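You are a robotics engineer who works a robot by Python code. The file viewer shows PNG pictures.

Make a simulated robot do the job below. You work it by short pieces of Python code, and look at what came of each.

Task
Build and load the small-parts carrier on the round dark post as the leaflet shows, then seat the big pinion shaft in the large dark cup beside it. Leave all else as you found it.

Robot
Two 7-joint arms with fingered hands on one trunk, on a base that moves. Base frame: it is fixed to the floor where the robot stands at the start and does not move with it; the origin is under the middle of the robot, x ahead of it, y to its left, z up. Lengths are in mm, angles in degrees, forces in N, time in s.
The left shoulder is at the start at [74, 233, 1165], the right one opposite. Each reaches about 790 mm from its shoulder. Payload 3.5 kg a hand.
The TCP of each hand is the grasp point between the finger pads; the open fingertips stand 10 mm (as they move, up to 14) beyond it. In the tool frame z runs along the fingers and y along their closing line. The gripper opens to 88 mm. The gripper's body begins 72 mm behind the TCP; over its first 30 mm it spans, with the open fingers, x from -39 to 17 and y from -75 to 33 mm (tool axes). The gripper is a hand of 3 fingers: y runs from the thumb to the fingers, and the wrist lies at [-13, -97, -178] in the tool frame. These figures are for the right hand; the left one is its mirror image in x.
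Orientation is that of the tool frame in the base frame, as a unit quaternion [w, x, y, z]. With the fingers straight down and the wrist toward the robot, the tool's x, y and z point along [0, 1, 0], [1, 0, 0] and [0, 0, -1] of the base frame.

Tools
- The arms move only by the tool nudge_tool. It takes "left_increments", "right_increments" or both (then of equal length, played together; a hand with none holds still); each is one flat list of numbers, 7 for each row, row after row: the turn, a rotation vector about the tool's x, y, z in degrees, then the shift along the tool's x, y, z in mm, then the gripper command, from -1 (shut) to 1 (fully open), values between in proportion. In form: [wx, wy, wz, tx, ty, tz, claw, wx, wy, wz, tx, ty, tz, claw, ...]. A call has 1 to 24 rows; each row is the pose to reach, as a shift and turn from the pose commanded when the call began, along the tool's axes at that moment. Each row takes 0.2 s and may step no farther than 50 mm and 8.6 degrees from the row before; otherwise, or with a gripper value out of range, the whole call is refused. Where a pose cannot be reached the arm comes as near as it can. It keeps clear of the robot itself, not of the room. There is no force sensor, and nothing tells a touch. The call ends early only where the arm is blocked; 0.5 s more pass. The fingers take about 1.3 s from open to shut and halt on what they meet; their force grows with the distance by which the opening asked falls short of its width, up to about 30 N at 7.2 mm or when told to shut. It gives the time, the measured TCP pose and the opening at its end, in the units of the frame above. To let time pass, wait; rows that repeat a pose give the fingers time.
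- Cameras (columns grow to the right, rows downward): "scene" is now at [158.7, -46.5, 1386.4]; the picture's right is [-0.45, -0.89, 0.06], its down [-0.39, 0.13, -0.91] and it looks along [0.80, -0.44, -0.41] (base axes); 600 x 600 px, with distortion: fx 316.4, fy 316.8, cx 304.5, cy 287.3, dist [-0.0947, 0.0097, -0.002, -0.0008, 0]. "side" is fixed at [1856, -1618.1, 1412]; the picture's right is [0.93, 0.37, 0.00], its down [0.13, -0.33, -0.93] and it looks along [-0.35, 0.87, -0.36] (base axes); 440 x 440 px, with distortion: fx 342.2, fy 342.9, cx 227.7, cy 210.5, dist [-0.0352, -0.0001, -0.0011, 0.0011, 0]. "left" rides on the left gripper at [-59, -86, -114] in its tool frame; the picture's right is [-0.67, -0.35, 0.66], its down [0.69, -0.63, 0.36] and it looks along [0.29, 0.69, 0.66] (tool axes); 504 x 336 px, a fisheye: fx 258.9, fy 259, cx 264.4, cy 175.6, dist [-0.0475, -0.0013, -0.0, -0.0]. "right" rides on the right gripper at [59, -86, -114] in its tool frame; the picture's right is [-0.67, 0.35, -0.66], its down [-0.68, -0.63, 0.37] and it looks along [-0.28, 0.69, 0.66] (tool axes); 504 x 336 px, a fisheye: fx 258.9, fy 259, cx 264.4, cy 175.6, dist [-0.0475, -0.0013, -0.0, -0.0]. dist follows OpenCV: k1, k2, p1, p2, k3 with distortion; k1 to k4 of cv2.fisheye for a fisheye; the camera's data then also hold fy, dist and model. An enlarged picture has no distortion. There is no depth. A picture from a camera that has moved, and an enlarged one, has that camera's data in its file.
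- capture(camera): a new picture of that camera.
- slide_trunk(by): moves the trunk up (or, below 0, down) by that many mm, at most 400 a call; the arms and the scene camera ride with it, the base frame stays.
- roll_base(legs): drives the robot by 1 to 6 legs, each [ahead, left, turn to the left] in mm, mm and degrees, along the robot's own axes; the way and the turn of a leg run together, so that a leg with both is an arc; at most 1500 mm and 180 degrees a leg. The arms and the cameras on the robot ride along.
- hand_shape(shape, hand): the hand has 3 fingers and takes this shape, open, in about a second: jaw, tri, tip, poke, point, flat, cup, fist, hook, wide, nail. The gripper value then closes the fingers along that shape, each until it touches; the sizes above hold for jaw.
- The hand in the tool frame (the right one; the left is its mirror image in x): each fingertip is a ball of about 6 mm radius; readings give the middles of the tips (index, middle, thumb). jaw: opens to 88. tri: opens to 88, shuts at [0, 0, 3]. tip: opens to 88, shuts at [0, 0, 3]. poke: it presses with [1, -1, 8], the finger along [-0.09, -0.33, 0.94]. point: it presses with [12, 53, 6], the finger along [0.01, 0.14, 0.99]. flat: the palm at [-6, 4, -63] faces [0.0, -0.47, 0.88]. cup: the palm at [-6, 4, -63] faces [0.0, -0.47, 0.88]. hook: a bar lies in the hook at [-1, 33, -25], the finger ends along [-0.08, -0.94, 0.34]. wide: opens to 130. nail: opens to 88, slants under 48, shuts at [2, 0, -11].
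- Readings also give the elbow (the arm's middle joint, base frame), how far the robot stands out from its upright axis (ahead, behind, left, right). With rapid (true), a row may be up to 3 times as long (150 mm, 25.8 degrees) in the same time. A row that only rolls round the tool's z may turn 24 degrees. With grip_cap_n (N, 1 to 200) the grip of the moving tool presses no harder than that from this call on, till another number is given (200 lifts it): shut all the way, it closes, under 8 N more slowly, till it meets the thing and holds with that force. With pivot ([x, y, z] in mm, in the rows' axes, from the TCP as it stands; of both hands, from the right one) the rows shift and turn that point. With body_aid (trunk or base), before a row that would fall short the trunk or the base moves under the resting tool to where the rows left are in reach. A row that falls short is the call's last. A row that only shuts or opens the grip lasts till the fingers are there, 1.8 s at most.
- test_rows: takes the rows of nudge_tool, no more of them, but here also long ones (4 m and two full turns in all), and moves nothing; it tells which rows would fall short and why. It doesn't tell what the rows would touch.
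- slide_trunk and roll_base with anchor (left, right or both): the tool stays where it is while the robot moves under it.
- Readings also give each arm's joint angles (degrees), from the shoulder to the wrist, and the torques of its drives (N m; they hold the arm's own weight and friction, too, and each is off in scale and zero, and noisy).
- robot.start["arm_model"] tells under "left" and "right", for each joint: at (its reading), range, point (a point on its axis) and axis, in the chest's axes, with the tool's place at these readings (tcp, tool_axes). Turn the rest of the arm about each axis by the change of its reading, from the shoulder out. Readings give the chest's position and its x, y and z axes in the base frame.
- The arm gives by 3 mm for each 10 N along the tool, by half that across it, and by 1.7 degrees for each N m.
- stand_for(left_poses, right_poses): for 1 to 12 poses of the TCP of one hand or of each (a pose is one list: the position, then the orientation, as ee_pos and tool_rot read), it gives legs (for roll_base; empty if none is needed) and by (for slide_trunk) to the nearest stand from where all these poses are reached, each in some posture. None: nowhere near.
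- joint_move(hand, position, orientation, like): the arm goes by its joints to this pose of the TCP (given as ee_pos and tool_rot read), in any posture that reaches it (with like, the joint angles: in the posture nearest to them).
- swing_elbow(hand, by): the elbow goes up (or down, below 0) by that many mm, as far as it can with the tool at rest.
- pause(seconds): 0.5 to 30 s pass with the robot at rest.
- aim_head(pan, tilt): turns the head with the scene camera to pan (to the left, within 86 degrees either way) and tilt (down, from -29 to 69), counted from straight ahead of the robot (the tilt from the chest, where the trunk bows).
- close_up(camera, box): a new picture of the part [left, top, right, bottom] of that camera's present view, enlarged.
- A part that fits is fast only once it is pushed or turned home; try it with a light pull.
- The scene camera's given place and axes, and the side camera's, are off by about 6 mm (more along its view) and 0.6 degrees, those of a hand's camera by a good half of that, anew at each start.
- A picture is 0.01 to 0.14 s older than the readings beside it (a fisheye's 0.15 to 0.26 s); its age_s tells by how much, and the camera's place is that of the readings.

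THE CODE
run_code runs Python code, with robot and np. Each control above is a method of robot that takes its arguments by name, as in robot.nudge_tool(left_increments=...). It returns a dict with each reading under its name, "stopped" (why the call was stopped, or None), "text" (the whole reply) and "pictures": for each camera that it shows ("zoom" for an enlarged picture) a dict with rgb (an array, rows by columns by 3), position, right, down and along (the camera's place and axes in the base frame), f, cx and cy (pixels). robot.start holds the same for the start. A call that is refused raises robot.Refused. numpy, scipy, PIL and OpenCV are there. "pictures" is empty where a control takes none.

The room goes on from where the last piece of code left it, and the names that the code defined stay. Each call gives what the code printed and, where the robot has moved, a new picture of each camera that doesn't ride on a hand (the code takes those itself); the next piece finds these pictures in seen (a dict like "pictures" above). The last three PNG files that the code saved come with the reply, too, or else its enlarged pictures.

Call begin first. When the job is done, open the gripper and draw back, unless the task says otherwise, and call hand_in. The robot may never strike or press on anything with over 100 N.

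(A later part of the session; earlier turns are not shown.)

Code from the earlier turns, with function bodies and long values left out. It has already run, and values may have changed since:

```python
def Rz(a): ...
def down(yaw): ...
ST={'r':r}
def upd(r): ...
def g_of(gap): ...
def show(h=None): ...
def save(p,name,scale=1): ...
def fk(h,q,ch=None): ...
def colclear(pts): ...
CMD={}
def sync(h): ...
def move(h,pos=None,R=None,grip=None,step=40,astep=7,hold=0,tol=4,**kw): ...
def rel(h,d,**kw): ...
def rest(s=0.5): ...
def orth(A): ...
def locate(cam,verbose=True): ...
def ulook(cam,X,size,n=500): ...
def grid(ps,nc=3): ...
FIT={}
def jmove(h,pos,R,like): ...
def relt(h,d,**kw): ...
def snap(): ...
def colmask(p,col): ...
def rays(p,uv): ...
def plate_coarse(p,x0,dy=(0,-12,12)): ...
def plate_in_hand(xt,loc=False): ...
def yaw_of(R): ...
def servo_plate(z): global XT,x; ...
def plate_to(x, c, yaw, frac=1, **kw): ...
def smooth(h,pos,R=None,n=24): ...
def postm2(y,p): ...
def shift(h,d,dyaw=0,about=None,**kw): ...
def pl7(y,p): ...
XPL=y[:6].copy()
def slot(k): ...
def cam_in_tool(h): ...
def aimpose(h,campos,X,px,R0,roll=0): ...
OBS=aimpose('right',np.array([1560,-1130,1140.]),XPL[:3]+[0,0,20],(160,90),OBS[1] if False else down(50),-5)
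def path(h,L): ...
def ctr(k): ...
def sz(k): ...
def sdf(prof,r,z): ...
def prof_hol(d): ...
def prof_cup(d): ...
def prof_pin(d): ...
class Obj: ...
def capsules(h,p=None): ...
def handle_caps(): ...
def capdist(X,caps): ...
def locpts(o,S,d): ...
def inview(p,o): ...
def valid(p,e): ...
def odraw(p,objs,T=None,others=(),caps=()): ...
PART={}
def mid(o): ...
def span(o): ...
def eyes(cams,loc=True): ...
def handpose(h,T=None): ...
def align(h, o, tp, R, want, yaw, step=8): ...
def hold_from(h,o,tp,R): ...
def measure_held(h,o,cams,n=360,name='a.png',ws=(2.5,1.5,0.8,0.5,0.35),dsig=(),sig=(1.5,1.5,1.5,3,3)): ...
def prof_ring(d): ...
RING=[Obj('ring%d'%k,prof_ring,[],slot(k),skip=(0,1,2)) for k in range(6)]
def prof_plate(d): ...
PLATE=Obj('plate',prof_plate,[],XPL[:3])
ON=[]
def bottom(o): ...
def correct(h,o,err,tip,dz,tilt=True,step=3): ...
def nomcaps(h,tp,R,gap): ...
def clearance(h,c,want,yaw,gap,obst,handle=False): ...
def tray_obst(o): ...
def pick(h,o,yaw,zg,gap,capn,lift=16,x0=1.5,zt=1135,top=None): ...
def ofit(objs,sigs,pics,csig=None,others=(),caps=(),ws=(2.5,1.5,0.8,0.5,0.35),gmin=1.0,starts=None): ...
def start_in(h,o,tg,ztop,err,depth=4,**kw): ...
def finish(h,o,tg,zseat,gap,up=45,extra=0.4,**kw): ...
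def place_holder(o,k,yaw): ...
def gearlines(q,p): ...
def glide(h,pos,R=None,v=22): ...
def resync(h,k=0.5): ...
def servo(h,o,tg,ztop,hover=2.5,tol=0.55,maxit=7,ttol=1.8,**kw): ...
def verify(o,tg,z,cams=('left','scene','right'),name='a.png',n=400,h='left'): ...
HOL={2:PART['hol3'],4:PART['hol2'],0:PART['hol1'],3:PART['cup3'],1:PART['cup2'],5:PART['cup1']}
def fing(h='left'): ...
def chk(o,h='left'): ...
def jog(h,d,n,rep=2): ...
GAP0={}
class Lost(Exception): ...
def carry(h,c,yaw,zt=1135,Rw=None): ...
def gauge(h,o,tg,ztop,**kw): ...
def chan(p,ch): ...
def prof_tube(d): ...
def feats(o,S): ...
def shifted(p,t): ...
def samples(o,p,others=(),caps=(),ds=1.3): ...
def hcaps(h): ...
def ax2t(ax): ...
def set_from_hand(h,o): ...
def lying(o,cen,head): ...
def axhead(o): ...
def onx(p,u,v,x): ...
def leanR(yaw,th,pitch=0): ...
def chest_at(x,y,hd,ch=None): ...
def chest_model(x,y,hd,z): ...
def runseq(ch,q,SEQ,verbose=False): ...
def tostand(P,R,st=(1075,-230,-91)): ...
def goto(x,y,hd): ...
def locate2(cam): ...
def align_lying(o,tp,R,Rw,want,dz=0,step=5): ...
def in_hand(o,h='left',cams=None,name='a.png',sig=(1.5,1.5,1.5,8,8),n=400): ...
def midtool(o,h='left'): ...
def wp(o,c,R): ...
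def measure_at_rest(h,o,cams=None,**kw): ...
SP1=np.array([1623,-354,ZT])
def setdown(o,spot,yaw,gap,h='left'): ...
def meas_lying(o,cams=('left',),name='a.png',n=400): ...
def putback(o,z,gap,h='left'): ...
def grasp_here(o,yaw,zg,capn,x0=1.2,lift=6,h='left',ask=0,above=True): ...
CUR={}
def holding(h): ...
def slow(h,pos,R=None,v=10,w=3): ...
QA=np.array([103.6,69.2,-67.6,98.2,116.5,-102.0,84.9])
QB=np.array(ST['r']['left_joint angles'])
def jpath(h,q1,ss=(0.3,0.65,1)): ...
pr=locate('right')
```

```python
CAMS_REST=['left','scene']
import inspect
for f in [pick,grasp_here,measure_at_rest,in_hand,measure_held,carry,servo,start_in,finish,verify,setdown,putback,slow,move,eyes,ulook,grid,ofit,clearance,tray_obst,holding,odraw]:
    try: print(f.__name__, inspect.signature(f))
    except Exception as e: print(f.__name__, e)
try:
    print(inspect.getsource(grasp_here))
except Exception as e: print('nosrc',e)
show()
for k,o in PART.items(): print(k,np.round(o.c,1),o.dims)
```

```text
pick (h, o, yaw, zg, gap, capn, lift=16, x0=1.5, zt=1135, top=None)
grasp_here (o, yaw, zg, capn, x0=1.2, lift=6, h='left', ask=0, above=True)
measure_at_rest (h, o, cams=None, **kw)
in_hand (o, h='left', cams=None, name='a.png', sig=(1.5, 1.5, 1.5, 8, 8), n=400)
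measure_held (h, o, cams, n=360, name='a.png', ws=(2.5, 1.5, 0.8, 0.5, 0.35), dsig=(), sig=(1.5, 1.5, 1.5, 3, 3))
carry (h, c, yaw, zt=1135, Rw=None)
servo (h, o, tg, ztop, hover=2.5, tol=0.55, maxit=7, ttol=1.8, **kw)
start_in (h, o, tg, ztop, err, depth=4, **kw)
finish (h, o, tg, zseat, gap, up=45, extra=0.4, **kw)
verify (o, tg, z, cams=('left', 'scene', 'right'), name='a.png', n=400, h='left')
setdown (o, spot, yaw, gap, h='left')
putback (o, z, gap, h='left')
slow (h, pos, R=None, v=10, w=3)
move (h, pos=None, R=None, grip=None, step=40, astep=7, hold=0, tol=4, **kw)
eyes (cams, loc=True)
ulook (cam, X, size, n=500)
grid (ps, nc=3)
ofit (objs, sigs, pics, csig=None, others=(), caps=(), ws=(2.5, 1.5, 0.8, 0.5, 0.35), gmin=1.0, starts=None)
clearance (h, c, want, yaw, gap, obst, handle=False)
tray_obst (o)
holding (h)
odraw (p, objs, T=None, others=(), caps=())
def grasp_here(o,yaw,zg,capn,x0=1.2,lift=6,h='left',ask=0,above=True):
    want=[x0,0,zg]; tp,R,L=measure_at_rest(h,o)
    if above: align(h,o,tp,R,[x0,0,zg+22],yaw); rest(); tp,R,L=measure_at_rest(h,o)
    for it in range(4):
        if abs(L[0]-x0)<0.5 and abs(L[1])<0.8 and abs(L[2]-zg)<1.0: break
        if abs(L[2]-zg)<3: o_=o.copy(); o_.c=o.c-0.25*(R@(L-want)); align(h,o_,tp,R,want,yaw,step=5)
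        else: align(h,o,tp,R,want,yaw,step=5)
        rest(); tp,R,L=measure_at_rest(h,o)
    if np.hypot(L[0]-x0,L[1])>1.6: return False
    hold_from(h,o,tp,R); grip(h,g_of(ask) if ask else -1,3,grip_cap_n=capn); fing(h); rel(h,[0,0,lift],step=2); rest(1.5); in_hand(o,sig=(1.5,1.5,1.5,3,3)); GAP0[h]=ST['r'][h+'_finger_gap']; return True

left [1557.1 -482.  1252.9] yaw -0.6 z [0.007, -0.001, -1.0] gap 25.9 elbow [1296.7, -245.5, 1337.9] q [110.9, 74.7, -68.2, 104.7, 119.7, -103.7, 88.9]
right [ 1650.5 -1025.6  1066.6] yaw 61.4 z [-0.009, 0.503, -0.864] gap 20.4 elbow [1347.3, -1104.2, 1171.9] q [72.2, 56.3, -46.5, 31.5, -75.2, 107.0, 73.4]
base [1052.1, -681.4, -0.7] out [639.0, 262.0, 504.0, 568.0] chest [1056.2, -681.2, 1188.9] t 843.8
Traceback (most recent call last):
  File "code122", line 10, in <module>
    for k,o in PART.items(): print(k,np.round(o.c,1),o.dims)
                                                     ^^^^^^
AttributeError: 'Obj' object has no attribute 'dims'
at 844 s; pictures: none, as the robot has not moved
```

```python
o=PART['bshB']; h='left'; yaw=-22.5
print('clr',clearance(h,o.c,[1.2,0,11.3],yaw,36,tray_obst(o)))
g=o.c-down(yaw)@np.array([1.2,0,50])
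move(h,[g[0],g[1],1130],down(yaw),grip=g_of(36),step=35); move(h,g,step=20); rest()
ok=grasp_here(o,yaw,11.3,8,lift=8); print(ok); show()
```

```text
clr 25.7
bshB at [1565.8 -376.9  917.2] in tool [ 2.  -0.1 46.1] {'bshB/left': [147, 158], 'bshB/scene': [204, 218]} tilt [-0.04  0.1 ]
bshB at [1565.7 -376.9  917.2] in tool [ 1.3 -0.1 34.5] {'bshB/left': [142, 150], 'bshB/scene': [214, 219]} tilt [-0.05  0.11]
bshB at [1565.5 -376.9  917.3] in tool [ 0.7 -0.1 11.3] {'bshB/left': [194, 197], 'bshB/scene': [220, 222]} tilt [-0.09  0.13]
   gap 18.8 [[-4.9, 14.3, 3.1], [8.9, 14.1, 3.3], [-0.3, -15.5, 1.5]]
bshB mid [1565.4 -377.   935.8] axis [ 0.01 -0.01  1.  ] mid in tool [ 0.9 -0.6  1.9] axis in tool [-0.01  0.01 -1.  ] fit 0.98 gap 18.8 [[-4.9, 14.3, 3.1], [8.9, 14.1, 3.3], [-0.3, -14.6, 1.8]]
True
left [1564.6 -377.   937.4] yaw -22.4 z [-0.002, 0.003, -1.0] gap 18.8 elbow [1248.8, -178.3, 1197.8] q [59.2, 82.9, -66.4, 108.2, 81.9, -46.0, 39.3]
right [ 1650.5 -1025.2  1066.8] yaw 61.4 z [-0.009, 0.503, -0.864] gap 20.4 elbow [1346.7, -1103.0, 1176.7] q [72.2, 56.1, -46.6, 31.0, -75.3, 107.2, 73.0]
base [1052.1, -681.4, -0.7] out [639.0, 262.0, 579.0, 567.0] chest [1056.9, -682.0, 1190.4] t 855.9
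at 856 s; pictures: scene, side, a.png
```

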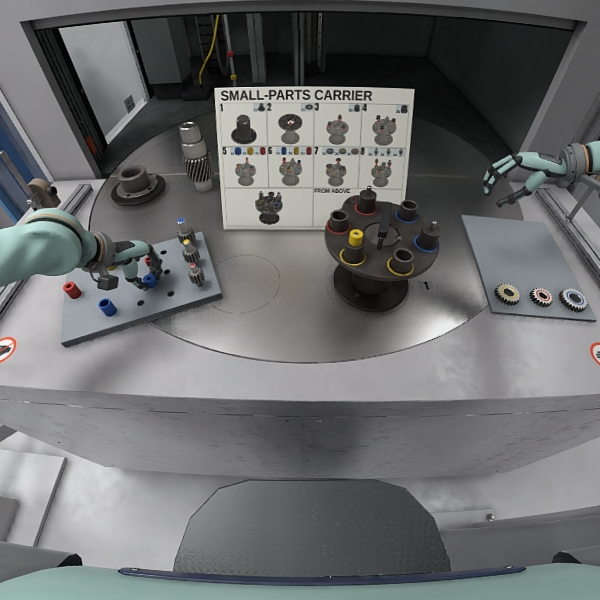

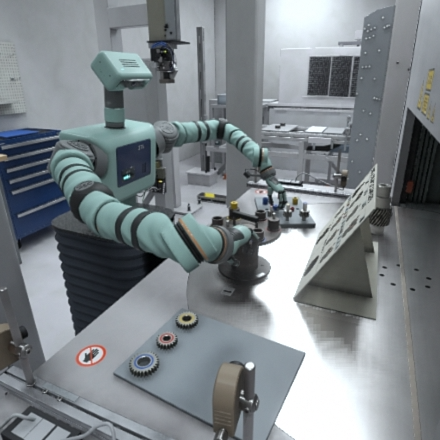

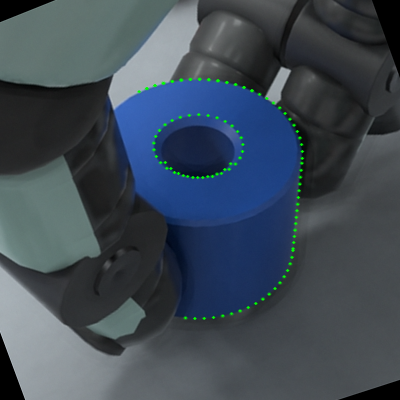

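```python
CUR['left']=o
rel(h,[0,0,6],step=2); rest(3); in_hand(o,sig=(1.5,1.5,1.5,3,3)); rest(3); in_hand(o,sig=(1.5,1.5,1.5,3,3)); print(GAP0)
```

```text
bshB mid [1565.6 -376.7  942.6] axis [ 0.01 -0.02  1.  ] mid in tool [ 1.  -0.5  2. ] axis in tool [-0.01  0.01 -1.  ] fit 0.98 gap 18.8 [[-4.9, 14.3, 3.1], [8.9, 14.1, 3.3], [-0.3, -14.6, 1.8]]
bshB mid [1565.6 -376.7  942.7] axis [ 0.01 -0.02  1.  ] mid in tool [ 1.  -0.5  2. ] axis in tool [-0.01  0.01 -1.  ] fit 0.98 gap 18.8 [[-4.9, 14.3, 3.1], [8.9, 14.1, 3.3], [-0.3, -14.6, 1.8]]
{'left': 18.8}
at 863 s; pictures: scene, side, a.png
```

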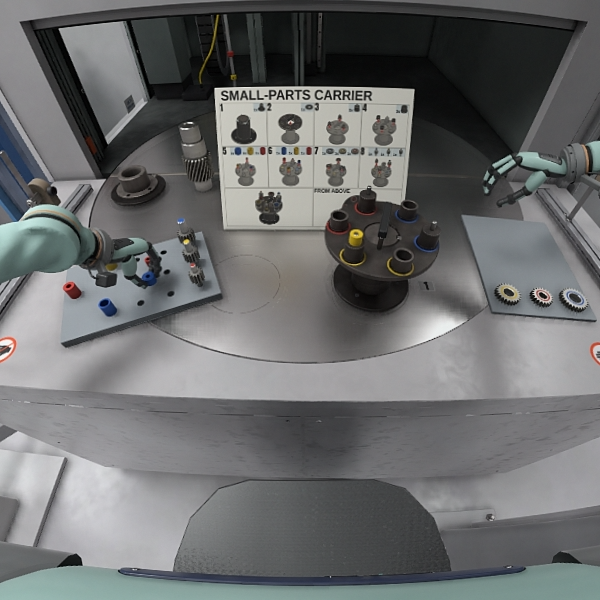

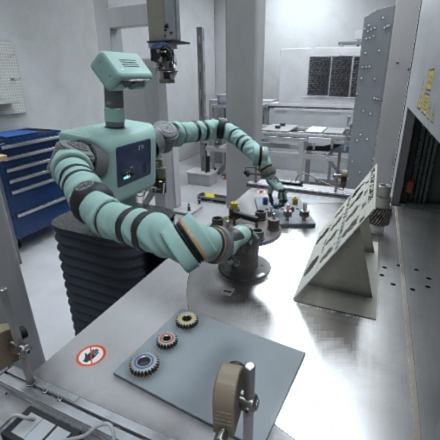

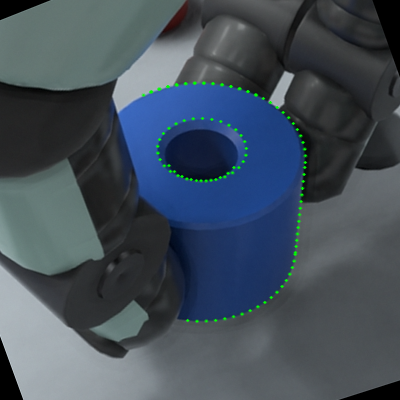

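```python
k=0; q=HOL[k]; tg=[q,RING[k]]
carry(h,q.c+[0,0,57],-22.5,zt=1125); rest(); show()
err=servo(h,o,tg,XPL[2]+46,hover=2.2); print(err)
```

```text
left [1562.5 -884.1 1098.2] yaw -22.6 z [0.009, -0.018, -1.0] gap 18.8 elbow [1396.5, -550.6, 1264.8] q [109.2, 8.5, -73.9, 65.3, 92.1, -84.5, 87.2]
right [ 1651.  -1026.5  1066.6] yaw 61.4 z [-0.008, 0.506, -0.863] gap 20.4 elbow [1346.7, -1103.0, 1176.7] q [72.1, 55.9, -46.2, 31.0, -75.7, 107.2, 73.1]
base [1052.1, -681.4, -0.7] out [639.0, 262.0, 307.0, 569.0] chest [1056.0, -685.5, 1192.5] t 887.0
bshB tip err [ 1.27 -0.98  8.9 ] tilt [1.6 1.1] in tool [ 1.9 -0.5 11. ] tg [-0.2 -0.2] bshBL 71/123 bshBS 36/53 bshBR 117/159 hol1L 75/119 hol1S 90/160 hol1R 108/163 ring0L 88/90 ring0S 89/91 ring0R 85/85
bshB tip err [-0.68 -1.07  4.64] tilt [-1.8  1.3] in tool [ 1.6 -0.6 11.3] tg [-0.2 -0.2] bshBL 58/122 bshBS 44/54 bshBR 122/161 hol1L 73/107 hol1S 94/146 hol1R 112/162 ring0L 89/90 ring0S 91/91 ring0R 84/85
bshB tip err [0.19 0.27 2.69] tilt [-0.6 -0.3] in tool [ 1.4 -0.4 11.2] tg [-0.2 -0.2] bshBL 68/128 bshBS 50/50 bshBR 114/161 hol1L 78/111 hol1S 88/140 hol1R 121/160 ring0L 88/90 ring0S 90/91 ring0R 84/85
[0.191 0.273 2.688]
at 889 s; pictures: scene, side, a.png
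```

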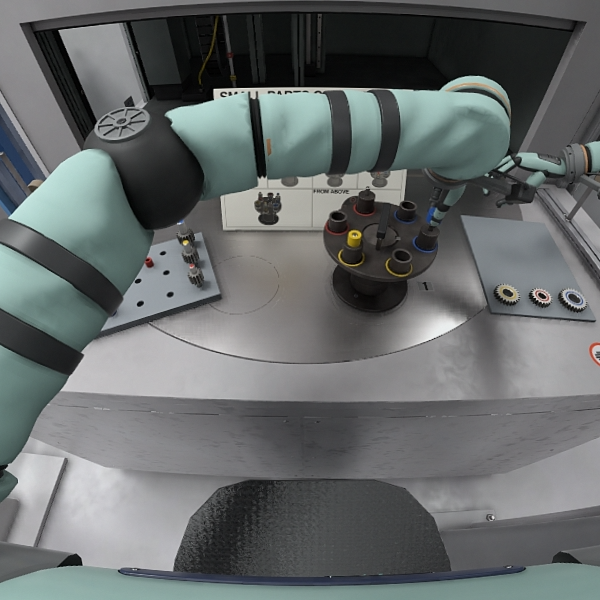

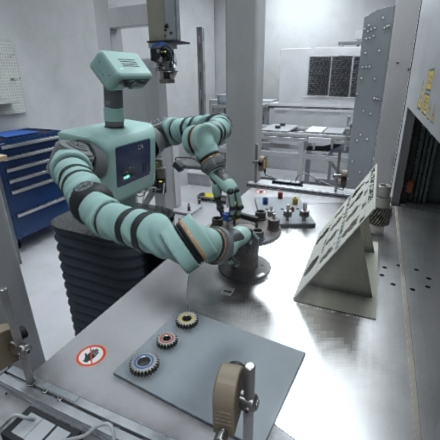

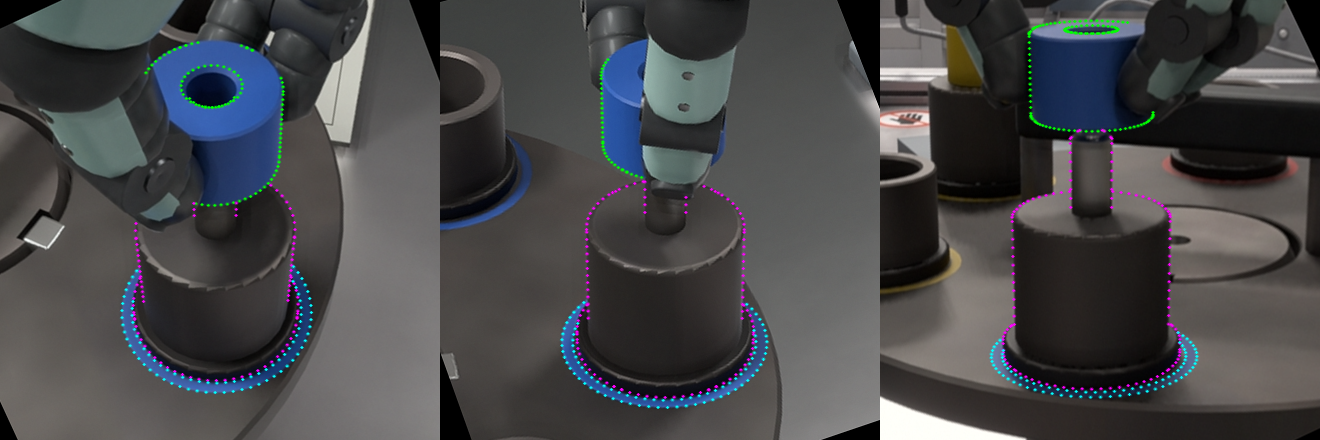

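```python
e=start_in(h,o,tg,XPL[2]+46,err,depth=5)
if e is not None:
    finish(h,o,tg,XPL[2]+30,36,up=35,extra=-0.3,name='b.png'); CUR['left']=None
show()
```

```text
bshB tip err [-0.4   0.23 -4.99] tilt [ 1.7 -2.2] in tool [ 1.7 -0.4 10.9] tg [-0.3 -0.2] bshBL 55/122 bshBS 44/50 bshBR 123/157 hol1L 70/97 hol1S 76/127 hol1R 102/134 ring0L 89/90 ring0S 91/91 ring0R 84/84
NOT ENTERED
left [1562.  -882.1 1083.6] yaw -22.6 z [0.048, -0.014, -0.999] gap 18.7 elbow [1392.9, -548.4, 1257.6] q [108.1, 9.0, -75.7, 68.8, 88.2, -83.5, 90.4]
right [ 1651.1 -1026.5  1066.6] yaw 61.4 z [-0.008, 0.506, -0.863] gap 20.4 elbow [1346.7, -1103.0, 1176.7] q [72.1, 55.9, -46.2, 31.0, -75.7, 107.2, 73.1]
base [1052.2, -681.4, -0.7] out [639.0, 262.0, 307.0, 569.0] chest [1056.1, -685.5, 1192.5] t 891.9
at 892 s; pictures: scene, side, a.png
```

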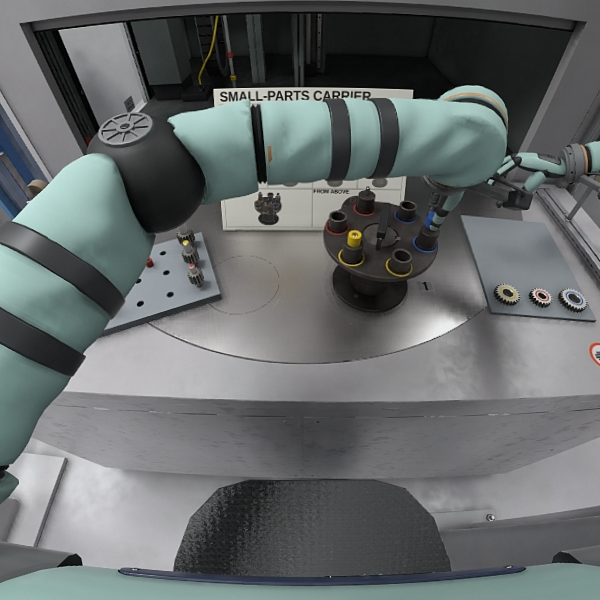

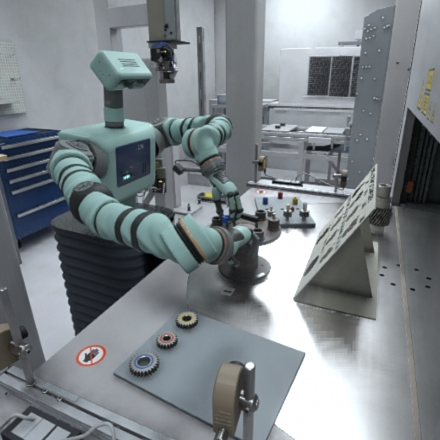

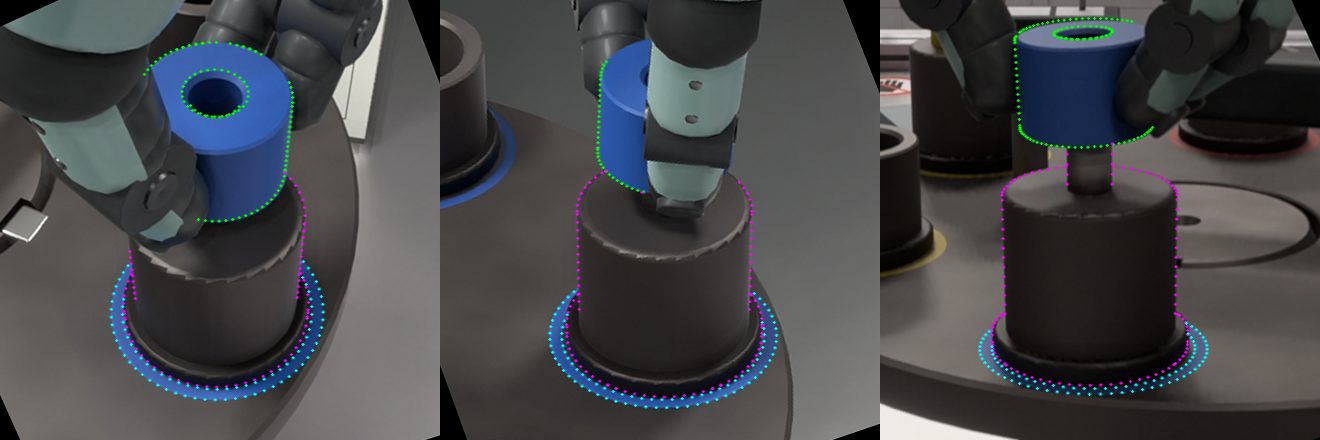

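```python
print('cmd z',CMD[h][1][:,2],CMD[h][0])
e,tip=gauge(h,o,tg,XPL[2]+46)
correct(h,o,0.5*e,tip,-2,tilt=True); e,tip=gauge(h,o,tg,XPL[2]+46); show()
```

```text
cmd z [ 0.049 -0.012 -0.999] [1563.021 -880.986 1083.822]
bshB tip err [-0.41  0.23 -5.  ] tilt [ 1.6 -2.2] in tool [ 1.7 -0.4 10.9] tg [-0.3 -0.2] bshBL 59/120 bshBS 48/50 bshBR 120/157 hol1L 67/97 hol1S 75/124 hol1R 102/134 ring0L 90/90 ring0S 91/91 ring0R 84/84
bshB tip err [-0.13  0.65 -6.9 ] tilt [1.2 0.6] in tool [ 2.  -0.7 11.2] tg [0.1 0.1] bshBL 50/117 bshBS 47/47 bshBR 118/158 hol1L 76/90 hol1S 84/122 hol1R 108/129 ring0L 86/88 ring0S 91/92 ring0R 86/86
left [1562.6 -881.7 1083.8] yaw -22.4 z [0.016, -0.042, -0.999] gap 17.7 elbow [1398.2, -542.6, 1254.5] q [107.0, 9.7, -74.8, 68.7, 88.8, -82.3, 89.4]
right [ 1651.  -1026.5  1066.6] yaw 61.4 z [-0.008, 0.506, -0.863] gap 20.4 elbow [1346.7, -1103.0, 1176.7] q [72.1, 55.9, -46.2, 31.0, -75.7, 107.2, 73.1]
base [1052.1, -681.4, -0.7] out [639.0, 262.0, 306.0, 569.0] chest [1056.0, -685.6, 1192.5] t 893.5
at 894 s; pictures: scene, side, a.png
```

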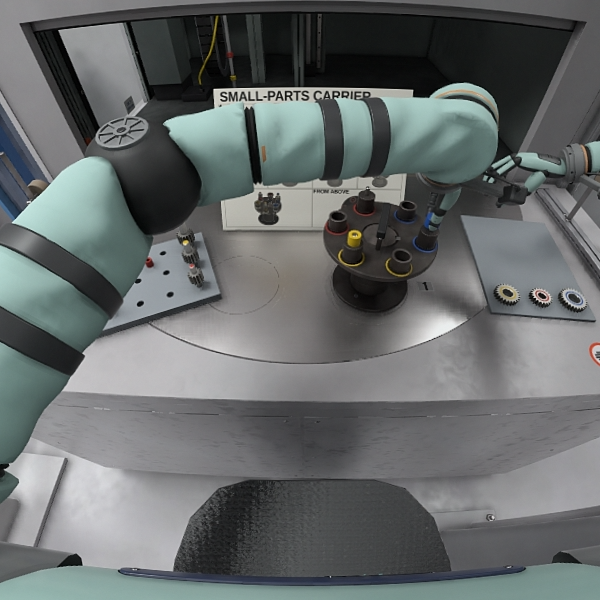

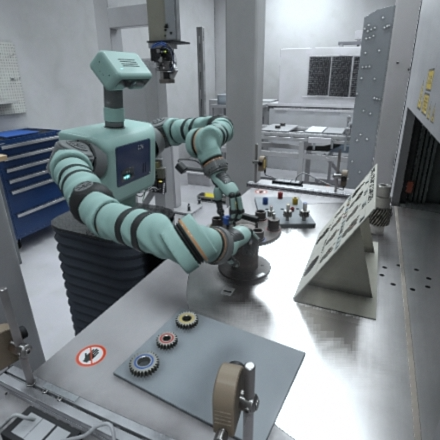

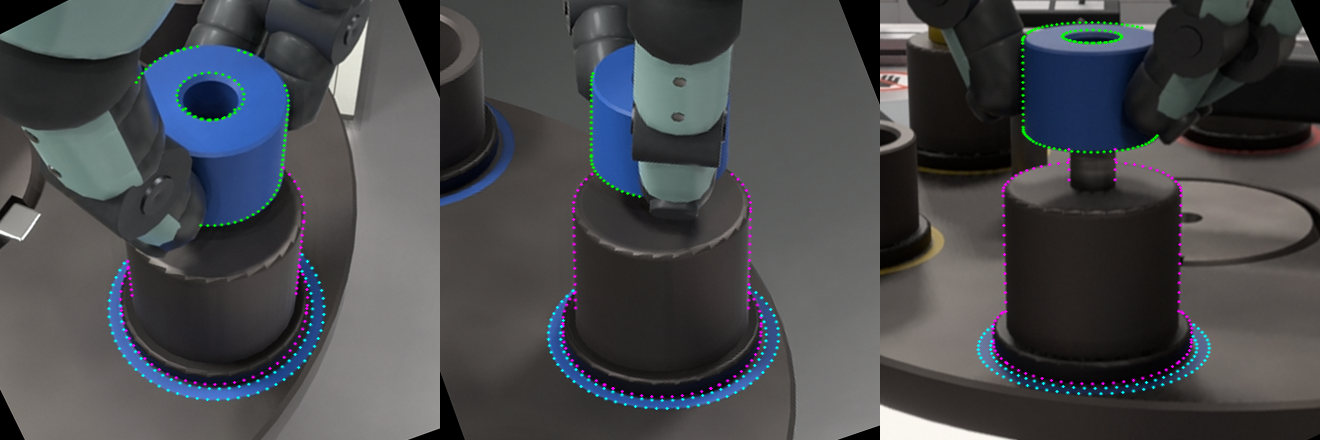

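```python
resync(h,0.5)
finish(h,o,tg,XPL[2]+30,36,up=35,extra=-0.5,name='b.png'); CUR['left']=None
show()
```

```text
SEAT bshB off [-0.    0.42  0.08] tilt [1.1 0.4] bshBL 94/166 bshBS 122/162 bshBR 134/194 hol1L 93/114 hol1S 70/120 hol1R 92/121 ring0L 90/90 ring0S 82/92 ring0R 49/86
left [1562.4 -879.2 1110.2] yaw -22.4 z [0.016, -0.042, -0.999] gap 35.6 elbow [1398.2, -542.6, 1270.5] q [109.2, 10.5, -72.9, 68.0, 91.8, -84.7, 88.4]
right [ 1651.  -1026.5  1066.6] yaw 61.4 z [-0.008, 0.506, -0.863] gap 20.4 elbow [1346.7, -1103.0, 1176.7] q [72.1, 55.9, -46.2, 31.0, -75.7, 107.2, 73.1]
base [1052.1, -681.4, -0.7] out [639.0, 262.0, 306.0, 569.0] chest [1056.0, -685.4, 1192.5] t 898.8
at 899 s; pictures: scene, side, b.png
```

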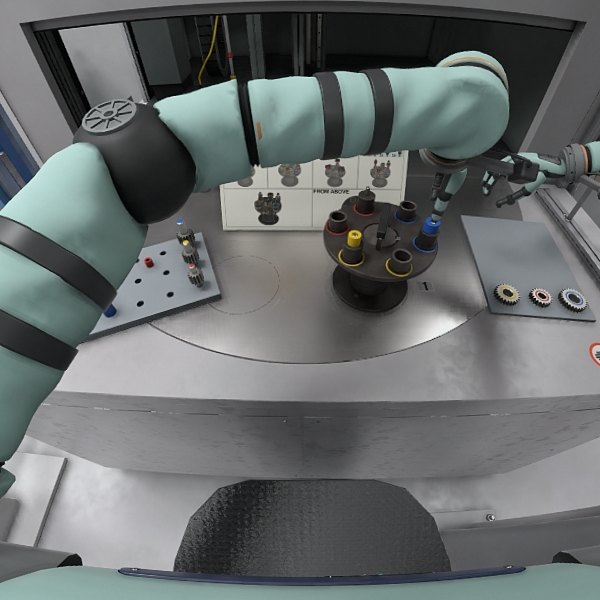

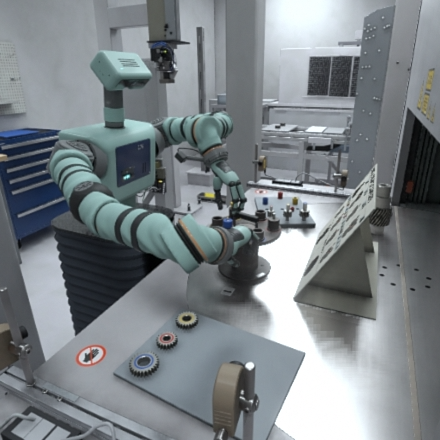

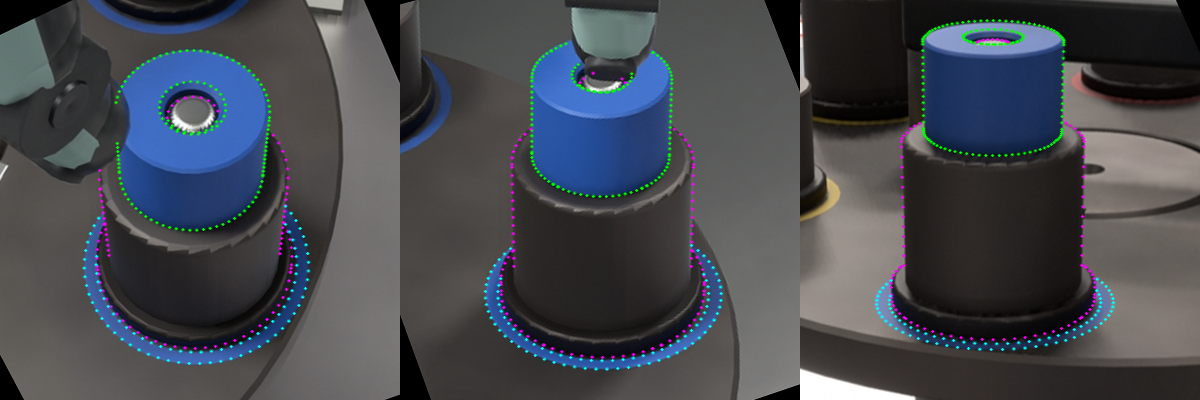

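```python
move(h,[1560,-875,1140],down(-22.5),step=15); rest()
eyes(['left','scene','right'])
cen=q.c+[0,0,22]; ps=[ulook(c,cen,75,420) for c in ['left','scene','right']]
q2=q.copy(); o2=o.copy(); cp=hcaps(h)+handle_caps(); oth=[x for x in ON if x is not q and x is not o]+[PLATE]
T=ofit([o2,q2,RING[0]],[[1,1,2,2,2],[1,1,2,2,2],[0]*5],ps,{'left':0.5,'right':0.5,'scene':0.5},others=oth,caps=cp,ws=(2,1.2,0.8,0.5,0.35))
print(o2.c,o2.t,q2.c,q2.t,q.c,FIT['st'],T)
save(grid([odraw(p,[o2,q2,RING[0]],T,oth,cp) for p in ps]+ps,3),'a.png')
```

```text
[1564.308 -880.845 1061.197] [0.651 0.002] [1564.332 -881.187 1030.631] [0.319 0.008] [1563.926 -881.353 1031.151] {'bshB/left': [120, 180], 'bshB/scene': [115, 197], 'bshB/right': [112, 193], 'hol1/left': [89, 116], 'hol1/scene': [79, 107], 'hol1/right': [80, 99], 'ring0/left': [88, 90], 'ring0/scene': [91, 93], 'ring0/right': [86, 86]} {'left': array([ 2.058, -0.816, -1.441]), 'right': array([ 1.644, -0.208, -1.052]), 'scene': array([ 1.652, -0.283, -0.083])}
at 900 s; pictures: scene, side, a.png
```

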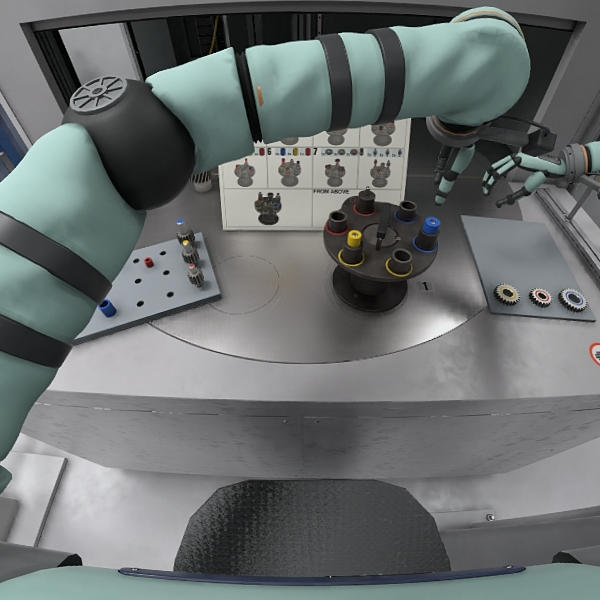

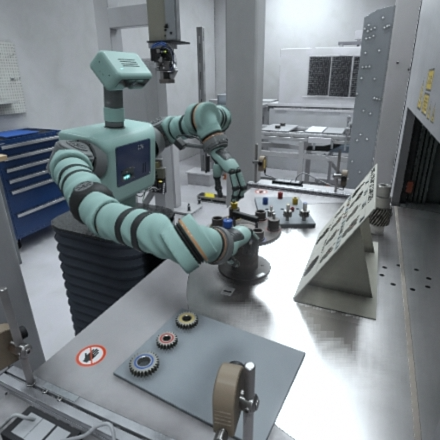

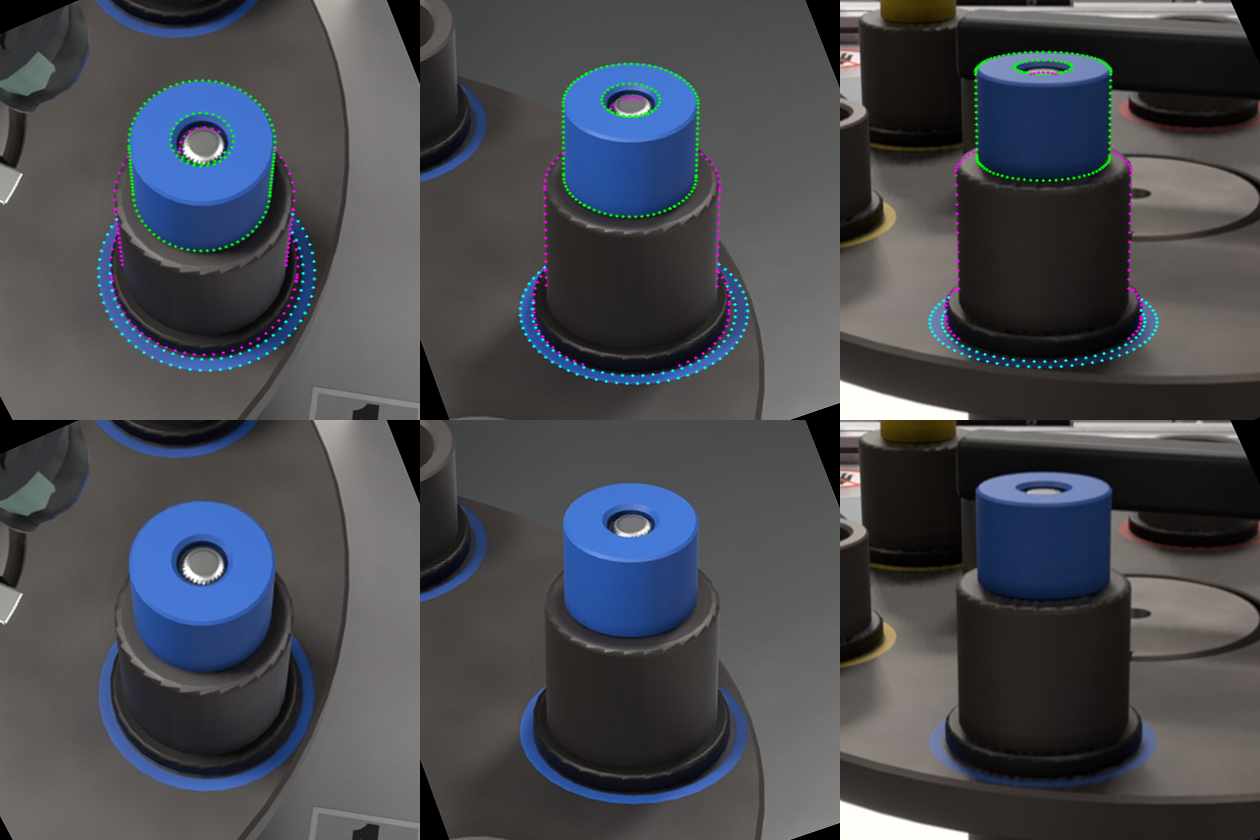

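```python
def survey(cams=('left','scene','right'),name='a.png',update=False):
    eyes(cams); out=[]; ims=[]
    cp=hcaps('left')+handle_caps()
    for k in range(6):
        q=HOL[k]; cen=q.c+[0,0,15]; ps=[]
        for c in cams:
            try: ps.append(ulook(c,cen,70,260))
            except Exception as ex: pass
        q2=q.copy(); r2=RING[k].copy(); oth=[x for x in ON if x is not q]+[PLATE]
        T=ofit([q2,r2],[[2,2,2,2,2],[2,2,2,0,0]],ps,{c:0.05 for c in cams},others=oth,caps=cp,ws=(3,2,1.2,0.8,0.5,0.35))
        print(k,'holder',np.round(q2.c-q.c,2),np.round(q2.t,1),'ring',np.round(r2.c-RING[k].c,2),'frac %.2f'%FIT['frac'])
        out.append((q2,r2)); ims+=[odraw(p,[q2,r2],T,oth,cp) for p in ps]
    save(grid(ims,6),name); return out
SV=survey()
```

```text
0 holder [-1.46  0.88  0.  ] [0.5 0.1] ring [-1.86  0.72  0.71] frac 0.61
1 holder [-1.43 -1.28  0.45] [0.1 0.1] ring [-1.41 -1.33  0.59] frac 0.69
2 holder [ 0.72 -2.07  0.36] [0.4 0.1] ring [ 0.2 -2.2  0.6] frac 0.55
3 holder [ 1.73 -1.    0.51] [-0.4  0.4] ring [ 1.72 -0.94  0.71] frac 0.63
4 holder [2.48 0.6  0.85] [-0.7 -1.3] ring [0.69 0.91 1.01] frac 0.60
5 holder [-0.32  1.11 -0.79] [-1.7  0.7] ring [-0.35  1.93  0.86] frac 0.49
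at 900 s; pictures: a.png
```

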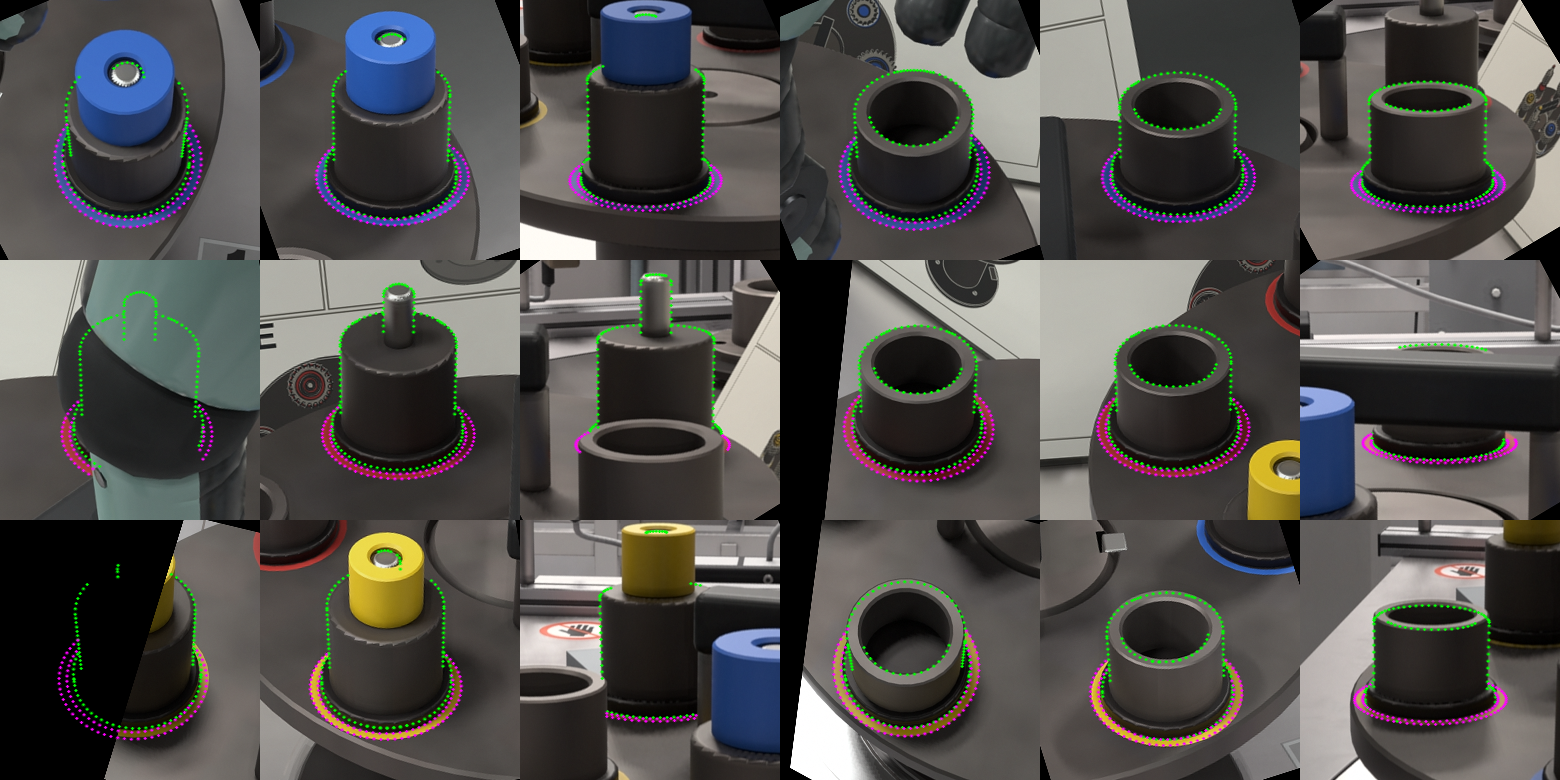

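```python
def turn_model(dth):
    Rr=Rz(dth); c0=np.r_[XPL[:2],0]
    for x in list(ON)+[RING[k] for k in range(6)]: x.c=c0+Rr@(x.c-c0)
    XPL[3]+=dth
turn_model(-1.35)
for k in range(6): print(k,np.round(HOL[k].c,1),np.round(RING[k].c,1),np.round(slot(k),1))
o=PART['bshR']; yaw=-22.5
print('clr',clearance(h,o.c,[1.2,0,11.3],yaw,27,tray_obst(o)))
g=o.c-down(yaw)@np.array([1.2,0,50])
move(h,[g[0],g[1],1130],down(yaw),grip=g_of(27),step=35); move(h,g,step=20); rest()
ok=grasp_here(o,yaw,11.3,9,ask=9,lift=8); print(ok); show()
```

```text
0 [1562.2 -880.9 1031.2] [1562.5 -881.2 1031.2] [1562.5 -881.2 1031.2]
1 [1636.8 -863.2 1031.2] [1636.8 -863.4 1031.2] [1636.8 -863.4 1031.2]
2 [1658.9 -790.4 1031.2] [1658.6 -790.3 1031.2] [1658.6 -790.3 1031.2]
3 [1605.6 -734.7 1031.2] [1606.1 -734.8 1031.2] [1606.1 -734.8 1031.2]
4 [1531.3 -752.7 1031.2] [1531.8 -752.5 1031.2] [1531.8 -752.5 1031.2]
5 [1510.1 -825.4 1031.2] [1510.1 -825.7 1031.2] [1510.1 -825.7 1031.2]
clr 31.5
bshR at [1626.6 -351.6  917. ] in tool [ 1.6 -1.  47.8] {'bshR/left': [129, 139], 'bshR/scene': [159, 170]} tilt [-0.21  0.02]
bshR at [1626.4 -351.8  917.1] in tool [ 0.3  0.5 33.1] {'bshR/left': [125, 135], 'bshR/scene': [168, 172]} tilt [ 0.28 -0.02]
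bshR at [1626.7 -351.6  917. ] in tool [ 2.  -0.8 11. ] {'bshR/left': [149, 151], 'bshR/scene': [170, 172]} tilt [-0.15 -0.07]
bshR at [1626.  -352.3  917.3] in tool [ 0.8 -0.6 11.4] {'bshR/left': [148, 150], 'bshR/scene': [167, 172]} tilt [ 0.2  -0.03]
   gap 11.1 [[-6.8, 10.4, 3.0], [9.9, 9.3, 3.7], [-1.1, -11.5, 1.4]]
bshR mid [1626.8 -351.3  936.2] axis [ 0.04 -0.01  1.  ] mid in tool [ 0.8 -0.3  1.6] axis in tool [ 0.01  0.05 -1.  ] fit 0.97 gap 11.7 [[-6.8, 10.4, 3.0], [8.9, 8.5, 2.9], [-0.4, -11.2, 1.9]]
True
left [1625.7 -353.4  937.4] yaw -21.9 z [0.003, -0.001, -1.0] gap 11.7 elbow [1275.8, -195.8, 1170.7] q [58.3, 74.0, -59.6, 90.3, 92.5, -50.2, 23.4]
right [ 1651.2 -1024.3  1067.6] yaw 61.4 z [-0.01, 0.505, -0.863] gap 20.4 elbow [1347.9, -1102.3, 1170.9] q [72.0, 56.0, -46.0, 31.2, -75.7, 107.1, 73.3]
base [1052.1, -681.4, -0.7] out [639.0, 262.0, 554.0, 567.0] chest [1055.6, -681.0, 1191.8] t 916.2
at 916 s; pictures: scene, side, a.png
```

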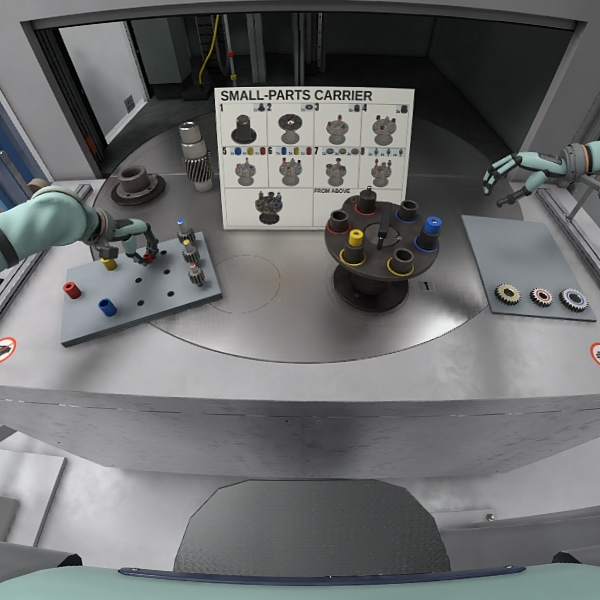

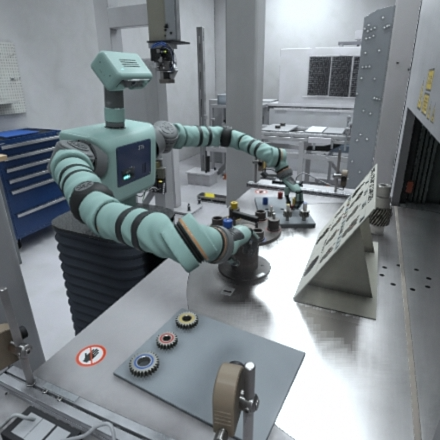

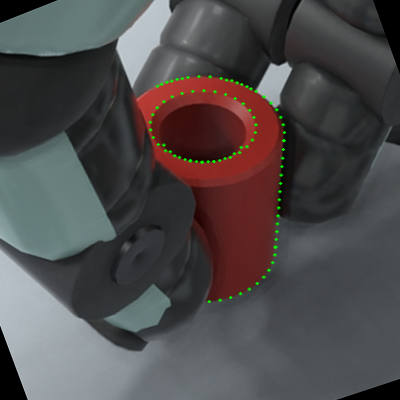

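```python
CUR['left']=o
rel(h,[0,0,4],step=2); rest(3); in_hand(o,sig=(1.5,1.5,1.5,3,3)); rest(3); in_hand(o,sig=(1.5,1.5,1.5,3,3)); print(GAP0)
```

```text
bshR mid [1625.  -352.1  941.5] axis [0.02 0.01 1.  ] mid in tool [ 0.9 -0.8  1.4] axis in tool [ 0.01  0.02 -1.  ] fit 0.97 gap 12.4 [[-5.6, 8.4, 2.4], [8.9, 8.5, 2.9], [-0.6, -12.7, 2.0]]
bshR mid [1624.7 -352.2  941.6] axis [0.02 0.01 1.  ] mid in tool [ 0.8 -1.   1.3] axis in tool [ 0.02  0.02 -1.  ] fit 0.97 gap 12.4 [[-5.6, 8.4, 2.4], [8.9, 8.5, 2.9], [-0.6, -12.7, 2.0]]
{'left': 11.7}
at 923 s; pictures: scene, side, a.png
```

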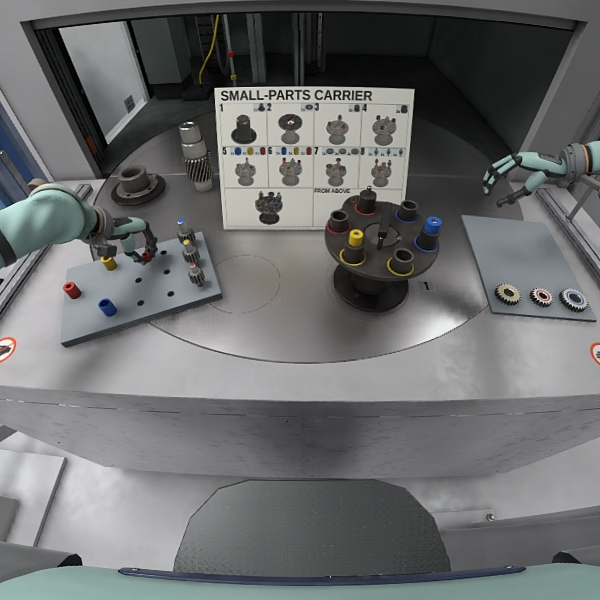

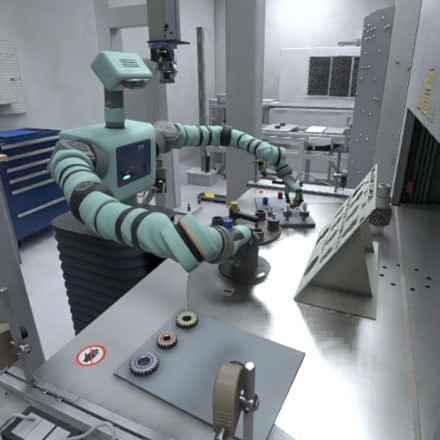

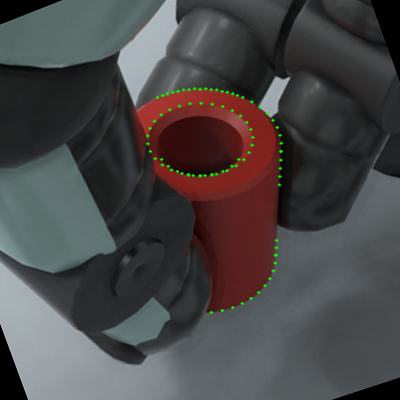

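```python
k=2; q=HOL[k]; tg=[q,RING[k]]
carry(h,q.c+[0,0,57],-22.5,zt=1120); rest(); show()
err=servo(h,o,tg,XPL[2]+46,hover=2.2,ttol=2.2); print(err)
```

```text
left [1658.8 -792.1 1097.8] yaw -22.6 z [0.024, 0.004, -1.0] gap 12.2 elbow [1410.3, -502.1, 1246.6] q [103.5, 17.4, -70.5, 58.5, 91.3, -79.9, 67.2]
right [ 1651.8 -1026.2  1067.5] yaw 61.5 z [-0.011, 0.505, -0.863] gap 20.4 elbow [1346.0, -1107.5, 1168.4] q [71.9, 56.8, -45.6, 32.9, -75.5, 106.5, 74.5]
base [1052.1, -681.4, -0.7] out [652.0, 262.0, 300.0, 568.0] chest [1056.2, -683.1, 1187.0] t 946.5
bshR tip err [0.45 0.74 9.28] tilt [2.4 1.5] in tool [ 1.6 -0.1 10.9] tg [-0.  0.] bshRL 89/110 bshRS 24/29 bshRR 81/117 hol3L 103/134 hol3S 150/165 hol3R 72/114 ring2L 89/89 ring2S 89/91 ring2R 10/17
bshR tip err [-0.03  1.51  2.68] tilt [0.7 0.3] in tool [ 2.2 -0.4 10.7] tg [-0.  0.] bshRL 98/115 bshRS 40/43 bshRR 82/117 hol3L 89/121 hol3S 136/151 hol3R 89/117 ring2L 88/88 ring2S 89/91 ring2R 9/17
bshR tip err [-0.17 -0.63  1.73] tilt [-0.9  0.9] in tool [ 1.2 -0.8 10.9] tg [-0.1  0. ] bshRL 83/115 bshRS 23/33 bshRR 77/121 hol3L 76/112 hol3S 127/143 hol3R 84/120 ring2L 89/89 ring2S 88/90 ring2R 8/17
bshR tip err [ 0.67 -0.16  1.85] tilt [ 0.3 -0.4] in tool [ 1.6 -0.4 11.4] tg [-0.  0.] bshRL 83/113 bshRS 31/32 bshRR 83/121 hol3L 84/113 hol3S 129/143 hol3R 82/116 ring2L 89/89 ring2S 88/89 ring2R 10/16
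bshR tip err [ 0.29 -0.15  2.08] tilt [-0.4  0.7] in tool [ 1.6 -0.6 11.3] tg [-0.   0.1] bshRL 61/88 bshRS 8/12 bshRR 82/114 hol3L 77/111 hol3S 129/147 hol3R 81/115 ring2L 89/89 ring2S 88/90 ring2R 10/16
[ 0.286 -0.148  2.078]
at 951 s; pictures: scene, side, a.png
```

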